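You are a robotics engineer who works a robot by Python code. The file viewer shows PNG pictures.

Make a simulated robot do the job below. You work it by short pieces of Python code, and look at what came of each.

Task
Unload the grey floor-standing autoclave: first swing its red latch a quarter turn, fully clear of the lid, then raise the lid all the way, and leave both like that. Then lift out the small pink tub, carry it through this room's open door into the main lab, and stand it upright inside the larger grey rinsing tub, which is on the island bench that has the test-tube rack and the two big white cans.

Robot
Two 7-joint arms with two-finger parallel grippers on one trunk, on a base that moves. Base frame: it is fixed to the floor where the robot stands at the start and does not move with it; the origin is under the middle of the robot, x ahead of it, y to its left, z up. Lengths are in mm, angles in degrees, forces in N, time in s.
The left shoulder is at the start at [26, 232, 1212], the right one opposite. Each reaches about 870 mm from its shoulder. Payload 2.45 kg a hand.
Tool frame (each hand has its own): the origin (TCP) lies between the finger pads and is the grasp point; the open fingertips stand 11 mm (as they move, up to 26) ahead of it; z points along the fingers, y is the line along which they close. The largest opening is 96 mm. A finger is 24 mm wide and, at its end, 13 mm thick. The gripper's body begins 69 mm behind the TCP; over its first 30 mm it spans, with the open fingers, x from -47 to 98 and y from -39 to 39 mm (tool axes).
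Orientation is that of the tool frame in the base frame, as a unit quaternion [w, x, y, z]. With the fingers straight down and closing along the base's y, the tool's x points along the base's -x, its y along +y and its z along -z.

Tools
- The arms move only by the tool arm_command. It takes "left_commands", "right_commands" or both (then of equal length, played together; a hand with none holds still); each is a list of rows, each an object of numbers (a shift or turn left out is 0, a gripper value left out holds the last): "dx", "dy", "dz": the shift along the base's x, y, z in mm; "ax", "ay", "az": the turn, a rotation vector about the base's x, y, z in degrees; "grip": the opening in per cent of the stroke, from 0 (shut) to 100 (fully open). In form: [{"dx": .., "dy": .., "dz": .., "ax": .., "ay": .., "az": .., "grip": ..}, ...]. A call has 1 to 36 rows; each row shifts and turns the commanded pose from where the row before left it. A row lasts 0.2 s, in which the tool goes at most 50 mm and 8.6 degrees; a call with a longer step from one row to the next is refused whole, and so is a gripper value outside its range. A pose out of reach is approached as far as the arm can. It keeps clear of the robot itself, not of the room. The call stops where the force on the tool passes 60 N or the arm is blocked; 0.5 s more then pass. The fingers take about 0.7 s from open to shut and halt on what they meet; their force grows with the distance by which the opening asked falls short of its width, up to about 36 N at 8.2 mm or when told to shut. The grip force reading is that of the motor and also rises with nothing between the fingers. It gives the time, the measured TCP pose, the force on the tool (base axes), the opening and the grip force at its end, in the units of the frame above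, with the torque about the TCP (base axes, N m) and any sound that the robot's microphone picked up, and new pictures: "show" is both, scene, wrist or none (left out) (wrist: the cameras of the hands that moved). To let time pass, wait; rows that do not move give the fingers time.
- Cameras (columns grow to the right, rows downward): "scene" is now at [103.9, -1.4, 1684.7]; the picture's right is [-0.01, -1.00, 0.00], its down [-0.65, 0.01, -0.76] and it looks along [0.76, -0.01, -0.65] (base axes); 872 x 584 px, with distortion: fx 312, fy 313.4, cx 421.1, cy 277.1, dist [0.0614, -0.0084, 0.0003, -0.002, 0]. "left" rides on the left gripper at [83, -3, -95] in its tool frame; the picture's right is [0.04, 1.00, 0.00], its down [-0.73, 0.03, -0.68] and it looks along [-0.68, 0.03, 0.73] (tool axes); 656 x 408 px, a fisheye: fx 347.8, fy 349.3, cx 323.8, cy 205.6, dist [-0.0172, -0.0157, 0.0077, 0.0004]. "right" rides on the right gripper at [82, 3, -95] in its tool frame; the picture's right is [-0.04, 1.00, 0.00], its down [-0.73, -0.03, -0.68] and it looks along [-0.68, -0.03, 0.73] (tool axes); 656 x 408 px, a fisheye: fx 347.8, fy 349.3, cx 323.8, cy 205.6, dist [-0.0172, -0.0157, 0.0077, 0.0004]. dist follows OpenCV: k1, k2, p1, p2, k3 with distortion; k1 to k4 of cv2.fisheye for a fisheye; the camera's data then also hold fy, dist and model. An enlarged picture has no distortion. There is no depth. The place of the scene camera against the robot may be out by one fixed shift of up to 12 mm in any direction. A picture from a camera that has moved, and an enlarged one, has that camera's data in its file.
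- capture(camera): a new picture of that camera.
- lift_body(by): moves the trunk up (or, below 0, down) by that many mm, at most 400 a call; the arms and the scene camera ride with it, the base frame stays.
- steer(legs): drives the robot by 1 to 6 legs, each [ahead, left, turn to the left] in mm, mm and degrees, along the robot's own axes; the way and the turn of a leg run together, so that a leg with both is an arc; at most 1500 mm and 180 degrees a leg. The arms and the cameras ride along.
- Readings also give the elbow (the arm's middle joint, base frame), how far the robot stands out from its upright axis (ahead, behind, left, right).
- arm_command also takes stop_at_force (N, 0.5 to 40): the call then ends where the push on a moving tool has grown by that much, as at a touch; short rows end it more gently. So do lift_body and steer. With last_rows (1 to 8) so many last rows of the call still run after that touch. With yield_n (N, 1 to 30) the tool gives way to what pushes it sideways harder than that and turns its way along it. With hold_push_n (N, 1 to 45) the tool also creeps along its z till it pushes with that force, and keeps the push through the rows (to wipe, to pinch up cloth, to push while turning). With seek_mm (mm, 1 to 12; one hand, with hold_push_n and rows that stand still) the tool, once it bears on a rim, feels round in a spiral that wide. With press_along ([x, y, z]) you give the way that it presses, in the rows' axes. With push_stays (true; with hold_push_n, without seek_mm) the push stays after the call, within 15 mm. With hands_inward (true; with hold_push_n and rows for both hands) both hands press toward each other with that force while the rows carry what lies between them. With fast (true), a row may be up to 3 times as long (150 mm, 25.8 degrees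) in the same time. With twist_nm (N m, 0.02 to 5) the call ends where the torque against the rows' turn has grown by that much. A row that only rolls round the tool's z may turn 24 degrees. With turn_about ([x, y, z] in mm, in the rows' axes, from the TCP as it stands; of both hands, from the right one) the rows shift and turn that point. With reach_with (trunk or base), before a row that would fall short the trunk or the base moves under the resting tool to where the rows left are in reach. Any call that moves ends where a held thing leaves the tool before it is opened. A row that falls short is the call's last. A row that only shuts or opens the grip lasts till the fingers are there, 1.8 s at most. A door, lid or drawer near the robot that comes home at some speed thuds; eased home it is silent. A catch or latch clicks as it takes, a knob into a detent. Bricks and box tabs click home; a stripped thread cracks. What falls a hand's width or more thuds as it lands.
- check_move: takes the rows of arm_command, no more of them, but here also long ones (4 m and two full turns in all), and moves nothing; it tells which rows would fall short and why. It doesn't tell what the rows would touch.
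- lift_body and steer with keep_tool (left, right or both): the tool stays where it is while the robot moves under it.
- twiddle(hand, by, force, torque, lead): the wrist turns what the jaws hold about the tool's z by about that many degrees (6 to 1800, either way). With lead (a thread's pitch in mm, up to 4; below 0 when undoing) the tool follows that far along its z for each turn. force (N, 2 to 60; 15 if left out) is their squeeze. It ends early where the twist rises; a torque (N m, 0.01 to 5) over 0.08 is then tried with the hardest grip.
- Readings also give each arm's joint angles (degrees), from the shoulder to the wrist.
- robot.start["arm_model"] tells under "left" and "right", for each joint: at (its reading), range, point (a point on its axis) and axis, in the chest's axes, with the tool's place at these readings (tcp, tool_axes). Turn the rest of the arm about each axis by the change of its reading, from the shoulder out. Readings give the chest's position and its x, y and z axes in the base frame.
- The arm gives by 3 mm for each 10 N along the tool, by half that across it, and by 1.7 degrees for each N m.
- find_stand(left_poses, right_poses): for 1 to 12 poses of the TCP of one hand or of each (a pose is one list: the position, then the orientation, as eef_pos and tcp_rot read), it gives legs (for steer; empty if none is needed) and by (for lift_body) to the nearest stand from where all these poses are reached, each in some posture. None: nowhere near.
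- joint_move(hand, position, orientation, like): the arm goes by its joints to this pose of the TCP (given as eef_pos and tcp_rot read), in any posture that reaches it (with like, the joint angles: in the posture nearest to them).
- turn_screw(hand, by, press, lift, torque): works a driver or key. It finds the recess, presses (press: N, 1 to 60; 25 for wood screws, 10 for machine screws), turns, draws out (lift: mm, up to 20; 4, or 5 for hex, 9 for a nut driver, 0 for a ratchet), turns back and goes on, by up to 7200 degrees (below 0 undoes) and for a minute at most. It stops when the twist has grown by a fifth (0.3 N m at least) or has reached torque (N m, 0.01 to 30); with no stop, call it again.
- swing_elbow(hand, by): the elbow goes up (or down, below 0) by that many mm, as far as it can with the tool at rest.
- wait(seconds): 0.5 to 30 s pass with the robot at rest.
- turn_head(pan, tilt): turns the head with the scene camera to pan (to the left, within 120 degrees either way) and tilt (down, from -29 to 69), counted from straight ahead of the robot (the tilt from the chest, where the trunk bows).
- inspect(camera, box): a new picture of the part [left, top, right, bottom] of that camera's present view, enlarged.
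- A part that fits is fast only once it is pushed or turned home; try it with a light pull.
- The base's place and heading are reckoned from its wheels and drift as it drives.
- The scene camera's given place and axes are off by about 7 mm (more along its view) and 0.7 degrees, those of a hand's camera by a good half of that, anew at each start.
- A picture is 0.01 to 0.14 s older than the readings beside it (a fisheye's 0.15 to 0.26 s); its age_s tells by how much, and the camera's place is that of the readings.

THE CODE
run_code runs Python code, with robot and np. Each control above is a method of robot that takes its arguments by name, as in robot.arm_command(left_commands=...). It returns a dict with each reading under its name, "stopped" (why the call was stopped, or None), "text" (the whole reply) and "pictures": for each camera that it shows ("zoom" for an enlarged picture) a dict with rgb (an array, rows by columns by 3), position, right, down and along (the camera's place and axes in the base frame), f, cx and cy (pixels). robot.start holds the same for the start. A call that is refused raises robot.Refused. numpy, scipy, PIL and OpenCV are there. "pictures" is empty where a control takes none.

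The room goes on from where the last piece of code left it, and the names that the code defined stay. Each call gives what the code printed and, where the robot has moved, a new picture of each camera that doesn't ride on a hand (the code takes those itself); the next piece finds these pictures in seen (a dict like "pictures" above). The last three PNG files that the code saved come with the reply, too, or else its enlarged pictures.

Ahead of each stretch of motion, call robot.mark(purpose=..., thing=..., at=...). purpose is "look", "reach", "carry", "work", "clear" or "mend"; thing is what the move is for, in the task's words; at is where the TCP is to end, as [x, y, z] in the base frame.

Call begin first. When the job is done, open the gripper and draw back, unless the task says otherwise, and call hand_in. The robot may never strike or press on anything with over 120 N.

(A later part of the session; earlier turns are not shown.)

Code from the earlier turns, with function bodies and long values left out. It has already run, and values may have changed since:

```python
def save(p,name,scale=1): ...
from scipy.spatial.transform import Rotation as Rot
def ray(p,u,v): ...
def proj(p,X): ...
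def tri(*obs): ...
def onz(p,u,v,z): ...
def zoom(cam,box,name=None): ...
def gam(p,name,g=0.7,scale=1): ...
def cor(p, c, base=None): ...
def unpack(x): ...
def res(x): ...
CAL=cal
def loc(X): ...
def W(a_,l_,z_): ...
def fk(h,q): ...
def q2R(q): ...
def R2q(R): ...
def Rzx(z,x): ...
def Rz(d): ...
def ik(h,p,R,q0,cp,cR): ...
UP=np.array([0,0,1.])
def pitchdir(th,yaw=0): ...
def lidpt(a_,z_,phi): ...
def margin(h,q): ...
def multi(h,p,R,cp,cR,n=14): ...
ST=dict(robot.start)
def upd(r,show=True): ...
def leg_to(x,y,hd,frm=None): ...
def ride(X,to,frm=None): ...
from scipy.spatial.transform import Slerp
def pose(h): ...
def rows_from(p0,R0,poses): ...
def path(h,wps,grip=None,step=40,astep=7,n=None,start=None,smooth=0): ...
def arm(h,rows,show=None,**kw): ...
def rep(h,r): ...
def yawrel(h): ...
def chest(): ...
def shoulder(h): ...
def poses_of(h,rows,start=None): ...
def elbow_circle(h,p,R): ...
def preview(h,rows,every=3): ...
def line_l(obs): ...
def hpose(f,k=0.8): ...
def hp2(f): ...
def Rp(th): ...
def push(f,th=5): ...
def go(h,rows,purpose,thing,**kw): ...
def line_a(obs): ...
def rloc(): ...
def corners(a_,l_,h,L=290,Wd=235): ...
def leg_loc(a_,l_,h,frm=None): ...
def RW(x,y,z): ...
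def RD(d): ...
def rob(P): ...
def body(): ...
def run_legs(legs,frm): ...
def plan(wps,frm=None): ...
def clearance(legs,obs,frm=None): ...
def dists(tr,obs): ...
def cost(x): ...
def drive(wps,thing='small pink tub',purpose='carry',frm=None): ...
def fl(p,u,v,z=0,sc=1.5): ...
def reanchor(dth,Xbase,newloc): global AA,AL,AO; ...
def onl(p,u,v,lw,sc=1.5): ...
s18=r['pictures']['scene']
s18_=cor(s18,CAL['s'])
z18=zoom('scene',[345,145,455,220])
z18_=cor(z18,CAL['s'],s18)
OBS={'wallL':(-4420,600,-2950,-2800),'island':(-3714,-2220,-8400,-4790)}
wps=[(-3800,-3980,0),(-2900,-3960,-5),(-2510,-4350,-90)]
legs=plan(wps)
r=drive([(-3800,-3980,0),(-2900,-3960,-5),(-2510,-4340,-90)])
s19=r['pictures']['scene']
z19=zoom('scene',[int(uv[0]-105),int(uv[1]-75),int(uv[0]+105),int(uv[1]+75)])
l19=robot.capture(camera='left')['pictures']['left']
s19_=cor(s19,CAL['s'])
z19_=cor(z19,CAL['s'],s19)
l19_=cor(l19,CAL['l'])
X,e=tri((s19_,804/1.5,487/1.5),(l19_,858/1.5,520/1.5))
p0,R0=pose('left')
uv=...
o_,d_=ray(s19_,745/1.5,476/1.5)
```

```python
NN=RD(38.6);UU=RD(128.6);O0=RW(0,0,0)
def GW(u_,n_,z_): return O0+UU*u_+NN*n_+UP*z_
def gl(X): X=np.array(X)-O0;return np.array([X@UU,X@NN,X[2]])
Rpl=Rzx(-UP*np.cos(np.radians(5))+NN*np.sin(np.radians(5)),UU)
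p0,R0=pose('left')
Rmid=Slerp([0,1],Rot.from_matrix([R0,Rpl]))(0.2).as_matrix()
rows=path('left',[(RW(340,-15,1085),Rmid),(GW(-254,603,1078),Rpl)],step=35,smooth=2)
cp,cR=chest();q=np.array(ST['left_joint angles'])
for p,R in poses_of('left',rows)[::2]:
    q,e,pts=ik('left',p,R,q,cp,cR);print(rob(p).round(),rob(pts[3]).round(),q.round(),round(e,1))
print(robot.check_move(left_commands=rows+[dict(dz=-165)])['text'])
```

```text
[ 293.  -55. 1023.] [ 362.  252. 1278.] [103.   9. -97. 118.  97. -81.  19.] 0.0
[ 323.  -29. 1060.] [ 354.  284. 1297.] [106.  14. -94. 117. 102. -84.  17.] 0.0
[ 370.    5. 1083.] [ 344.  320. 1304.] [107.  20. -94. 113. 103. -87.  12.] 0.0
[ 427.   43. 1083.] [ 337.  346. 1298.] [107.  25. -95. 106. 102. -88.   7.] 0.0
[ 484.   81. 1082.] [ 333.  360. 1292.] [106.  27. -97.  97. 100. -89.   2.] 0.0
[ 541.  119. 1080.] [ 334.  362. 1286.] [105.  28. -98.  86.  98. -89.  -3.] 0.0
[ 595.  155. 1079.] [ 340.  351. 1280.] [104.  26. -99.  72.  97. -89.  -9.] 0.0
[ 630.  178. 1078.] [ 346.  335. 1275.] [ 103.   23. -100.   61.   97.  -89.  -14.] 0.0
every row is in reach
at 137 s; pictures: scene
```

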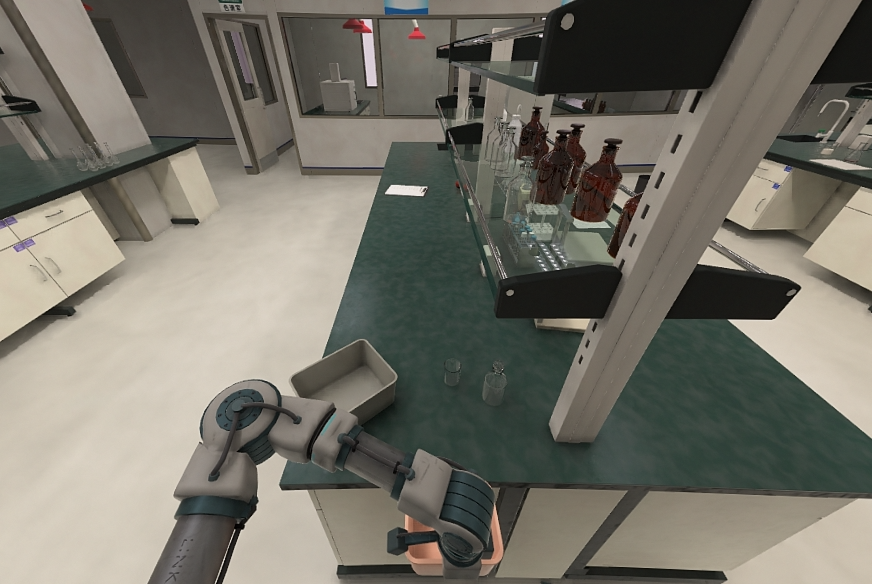

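```python
r=go('left',rows+[{},{}],'carry','small pink tub');print(gl(r['left_eef_pos']))
s20=robot.capture(camera='scene')['pictures']['scene']
z20=zoom('scene',[240,290,440,440]);gam(z20,'zb.png')
l20=robot.capture(camera='left')['pictures']['left'];gam(l20,'zc.png',scale=1.5)
```

```text
left stopped: None | pos [-3443.6, -3447.5, 1077.4] loc [-2287.  -4971.   1077.4] rot [0.043, 0.987, 0.155, 0.007] F [-0.3, 0.6, -0.5] M [0.06, 0.03, 0.02] w 2.9 33.3 q [102.4, 23.3, -98.0, 62.6, 95.7, -90.3, -13.1] elbow [-3193.0, -3239.5, 1269.8]
  > left joints allow a turn about the tool's z of: [150.0, -180.0]
  > stops so far: 1
[-255.459  603.706 1077.4  ]
at 141 s; pictures: scene, zb.png, zc.png
```

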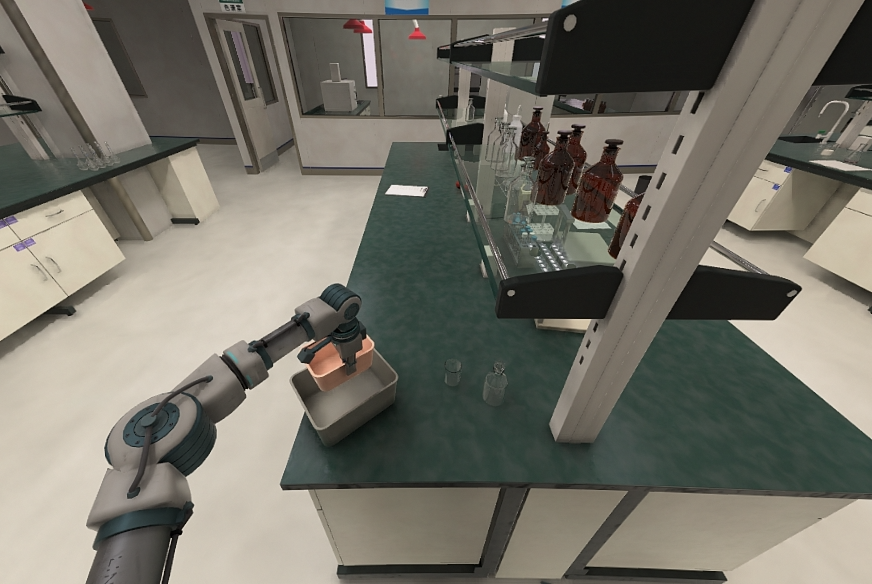

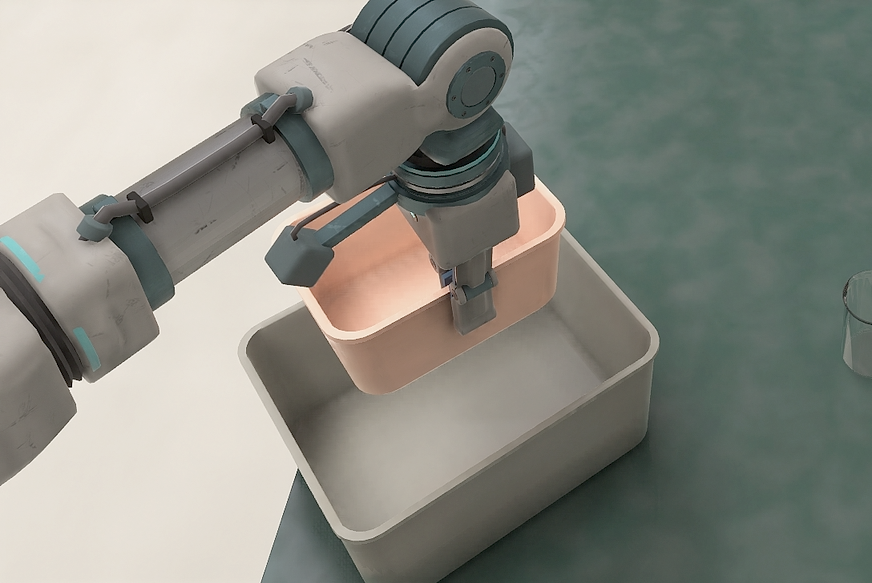

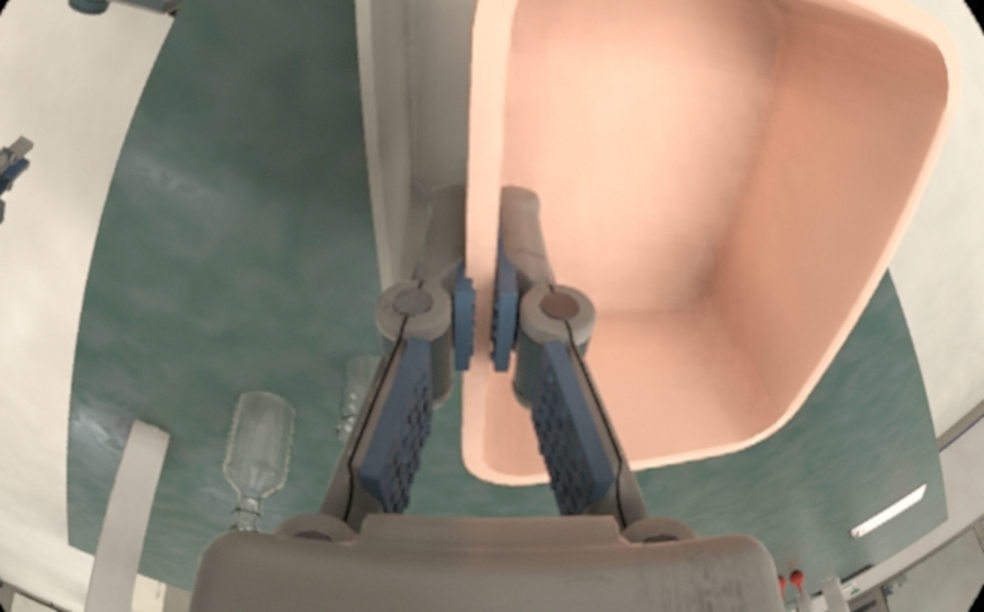

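```python
z20_=cor(z20,CAL['s'],s20);l20_=cor(l20,CAL['l'])
for z in(955,962,970):
    print(z,'scene',[gl(onz(z20_,*uv,z))[:2].round() for uv in[(370,541),(648,360),(240,360),(330,528),(655,330),(570,232),(255,324)]],'hand',[gl(onz(l20_,u_/1.5,v_/1.5,z))[:2].round() for u_,v_ in[(356,30),(374,230)]])
print('pink',[gl(onz(z20_,*uv,1085))[:2].round() for uv in[(360,338),(556,233),(303,295),(322,328),(561,207),(540,182)]])
```

```text
955 scene [array([-148.,  555.]), array([-359.,  557.]), array([-132.,  737.]), array([-132.,  578.]), array([-377.,  575.]), array([-378.,  693.]), array([-152.,  761.])] hand [array([-220.,  560.]), array([-320.,  560.])]
962 scene [array([-147.,  550.]), array([-356.,  552.]), array([-132.,  731.]), array([-131.,  574.]), array([-374.,  570.]), array([-376.,  687.]), array([-151.,  755.])] hand [array([-218.,  561.]), array([-315.,  561.])]
970 scene [array([-146.,  545.]), array([-353.,  547.]), array([-131.,  724.]), array([-130.,  568.]), array([-371.,  565.]), array([-372.,  681.]), array([-150.,  747.])] hand [array([-217.,  562.]), array([-310.,  562.])]
pink [array([-183.,  593.]), array([-317.,  591.]), array([-169.,  645.]), array([-169.,  614.]), array([-332.,  608.]), array([-333.,  637.])]
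at 141 s; pictures: none, as the robot has not moved
```

```python
rows=path('left',[(GW(-256,609,1045),Rpl),(GW(-256,609,948),Rpl)],step=25)
r=go('left',rows,'carry','small pink tub');print(gl(r['left_eef_pos']))
if r['stopped'] is None and np.linalg.norm(r['left_force'])<3:
    r=go('left',[dict(dz=-2.5)]*16,'carry','small pink tub',stop_at_force=3);print(gl(r['left_eef_pos']))
z21=zoom('scene',[240,310,440,460]);gam(z21,'zb.png')
l21=robot.capture(camera='left')['pictures']['left'];gam(l21,'zc.png',scale=1.5)
```

```text
left stopped: None | pos [-3440.3, -3452.2, 947.9] loc [-2282.2 -4974.2   947.9] rot [0.044, 0.986, 0.158, 0.005] F [-0.1, 0.8, -0.6] M [-0.02, 0.0, 0.01] w 2.9 32.9 q [92.2, 23.1, -102.8, 62.0, 91.4, -77.9, -11.8] elbow [-3195.3, -3242.7, 1214.3]
  > left joints allow a turn about the tool's z of: [160.0, -180.0]
  > stops so far: 1
[-253.772  609.196  947.9  ]
left stopped: stopped in row 15 (left hand): the force on the tool changed by as much as was asked; the commanded pose now lies on the row's line, as far along as the tool got | pos [-3442.1, -3452.9, 916.0] loc [-2283.6 -4975.5   916. ] rot [0.046, 0.986, 0.159, 0.008] F [-0.1, 0.3, 0.2] M [-0.01, -0.05, -0.01] w 2.9 32.9 q [89.1, 22.1, -102.8, 60.1, 89.6, -75.6, -12.2] elbow [-3199.9, -3241.3, 1193.2]
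  > left joints allow a turn about the tool's z of: [150.0, -180.0]
  > stops so far: 1
  > stopped in row 15 (left hand): the force on the tool changed by as much as was asked; the commanded pose now lies on the row's line, as far along as the tool got
[-255.701  609.306  916.   ]
at 147 s; pictures: scene, zb.png, zc.png
```

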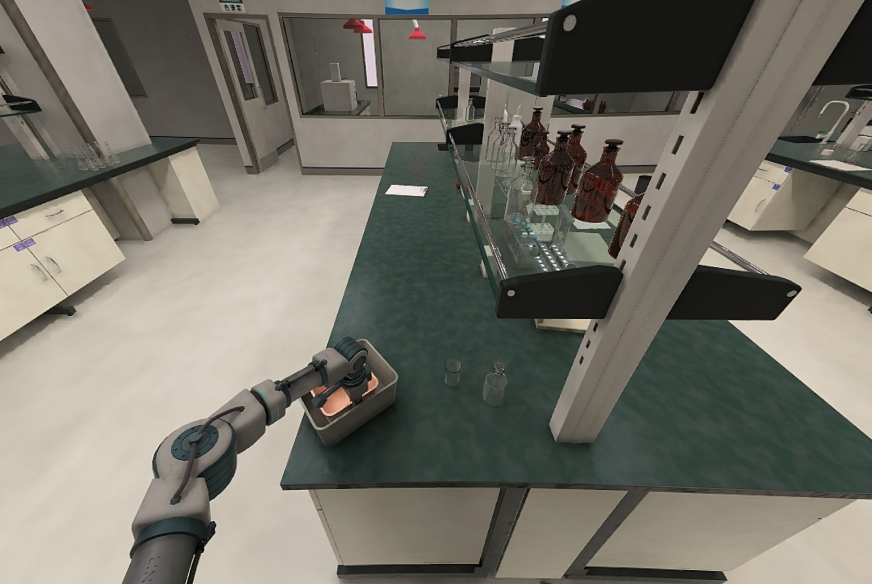

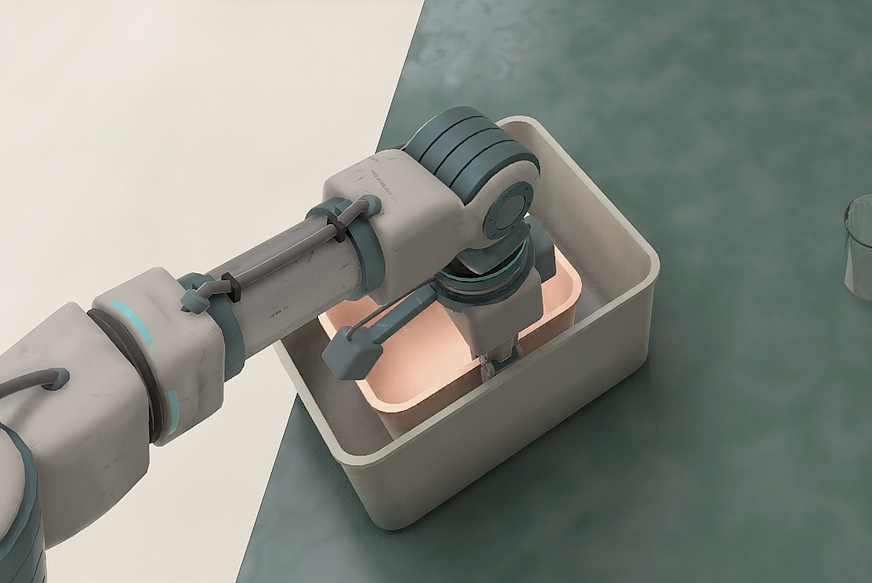

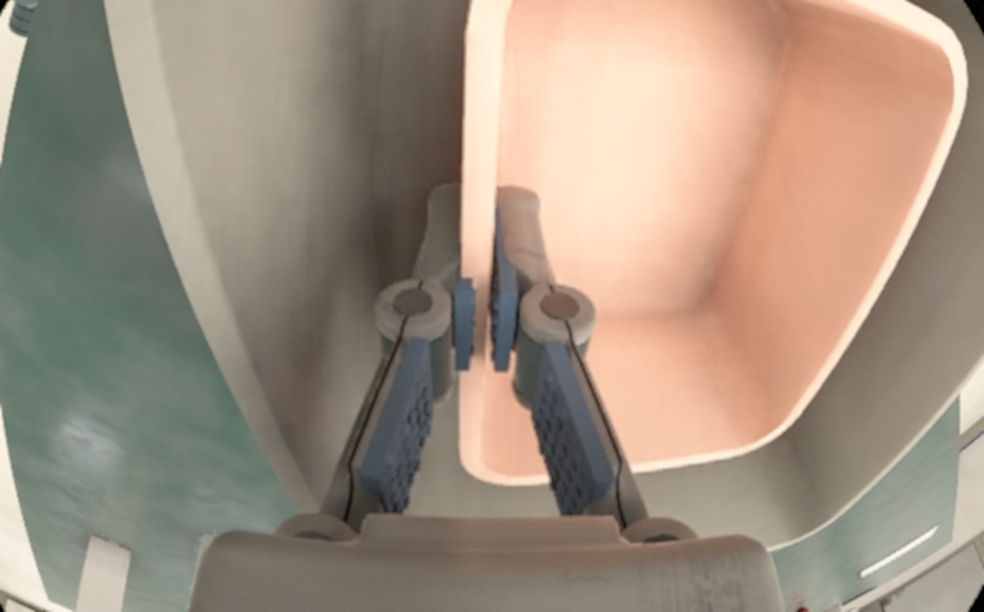

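```python
p0,R0=pose('left')
rows=[dict(grip=25),{}]+path('left',[(p0+UP*45-NN*1.5,R0),(p0+UP*130-NN*1.5,R0),(RW(420,90,1110),Rzx(-UP,RD(110)))],step=28,smooth=1)
rows[-6]['grip']=100
r=go('left',rows,'clear','small pink tub')
s22=robot.capture(camera='scene')['pictures']['scene']
z22=zoom('scene',[270,320,420,450]);gam(z22,'zb.png')
z22_=cor(z22,CAL['s'],s22)
print(proj(z22_,[onz(z20_,*uv,962) for uv in[(370,541),(648,360),(240,360)]]))
```

```text
left stopped: None | pos [-3449.6, -3218.2, 1110.0] loc [-2379.1 -4761.   1110. ] rot [-0.003, 1.0, -0.005, 0.001] F [0.5, 0.4, -0.5] M [0.02, 0.02, 0.01] w 95.8 0.1 q [107.9, 32.9, -91.8, 110.1, 105.7, -92.0, 7.1] elbow [-3132.8, -3229.0, 1302.4]
  > left joints allow a turn about the tool's z of: [180.0, -170.0]
  > stops so far: 1
[[339.728 489.861]
 [660.963 280.888]
 [189.447 280.866]]
at 152 s; pictures: scene, zb.png
```

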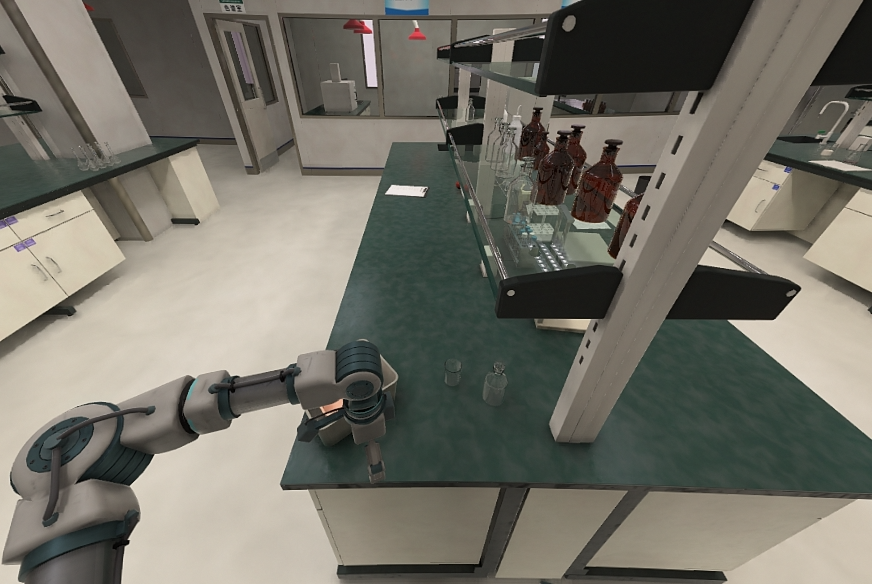

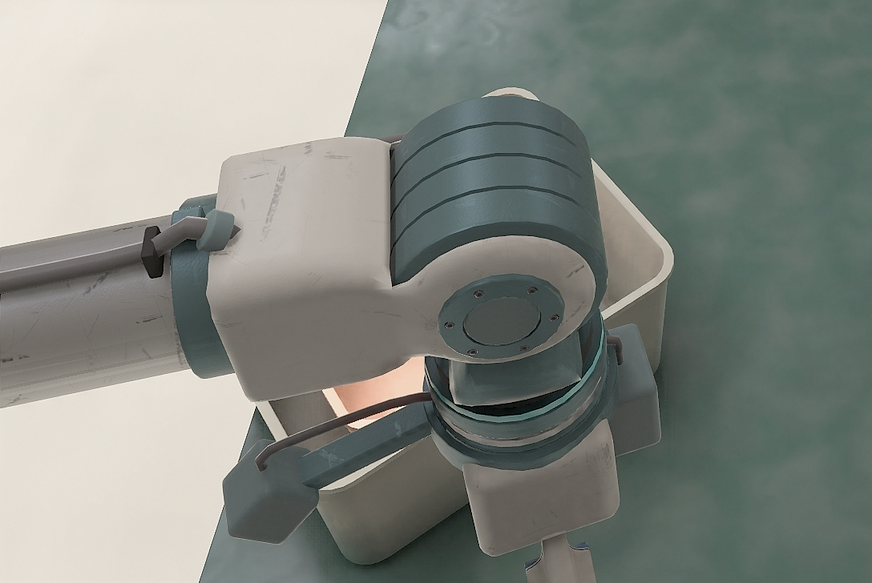

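```python
l22=robot.capture(camera='left')['pictures']['left'];gam(l22,'za.png',scale=1.5)
print(proj(l22,GW(-255,665,925)))
zl22=zoom('left',[470,0,656,130]);gam(zl22,'zb.png')
```

```text
[[604.058  70.492]]
at 152 s; pictures: za.png, zb.png
```

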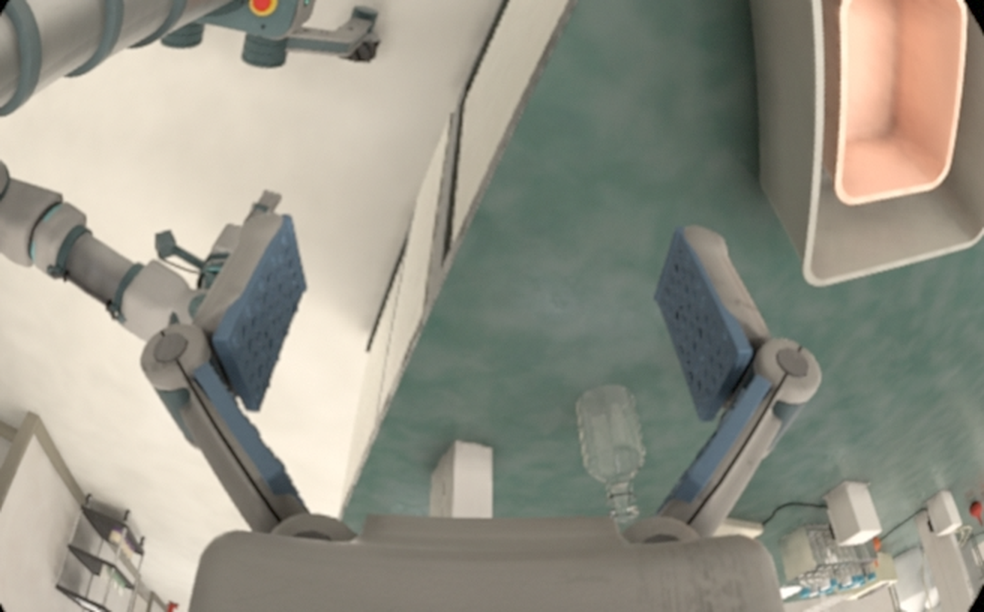

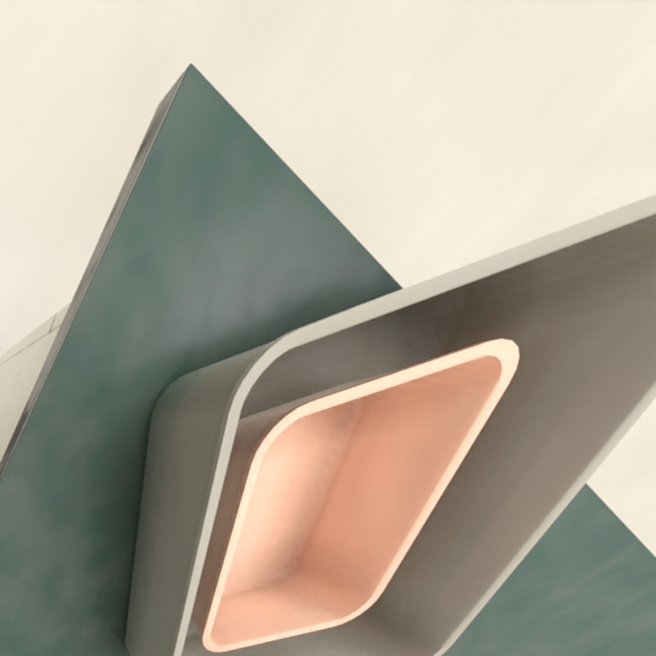

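Request:
hand_in()

```text
Handed in.
```

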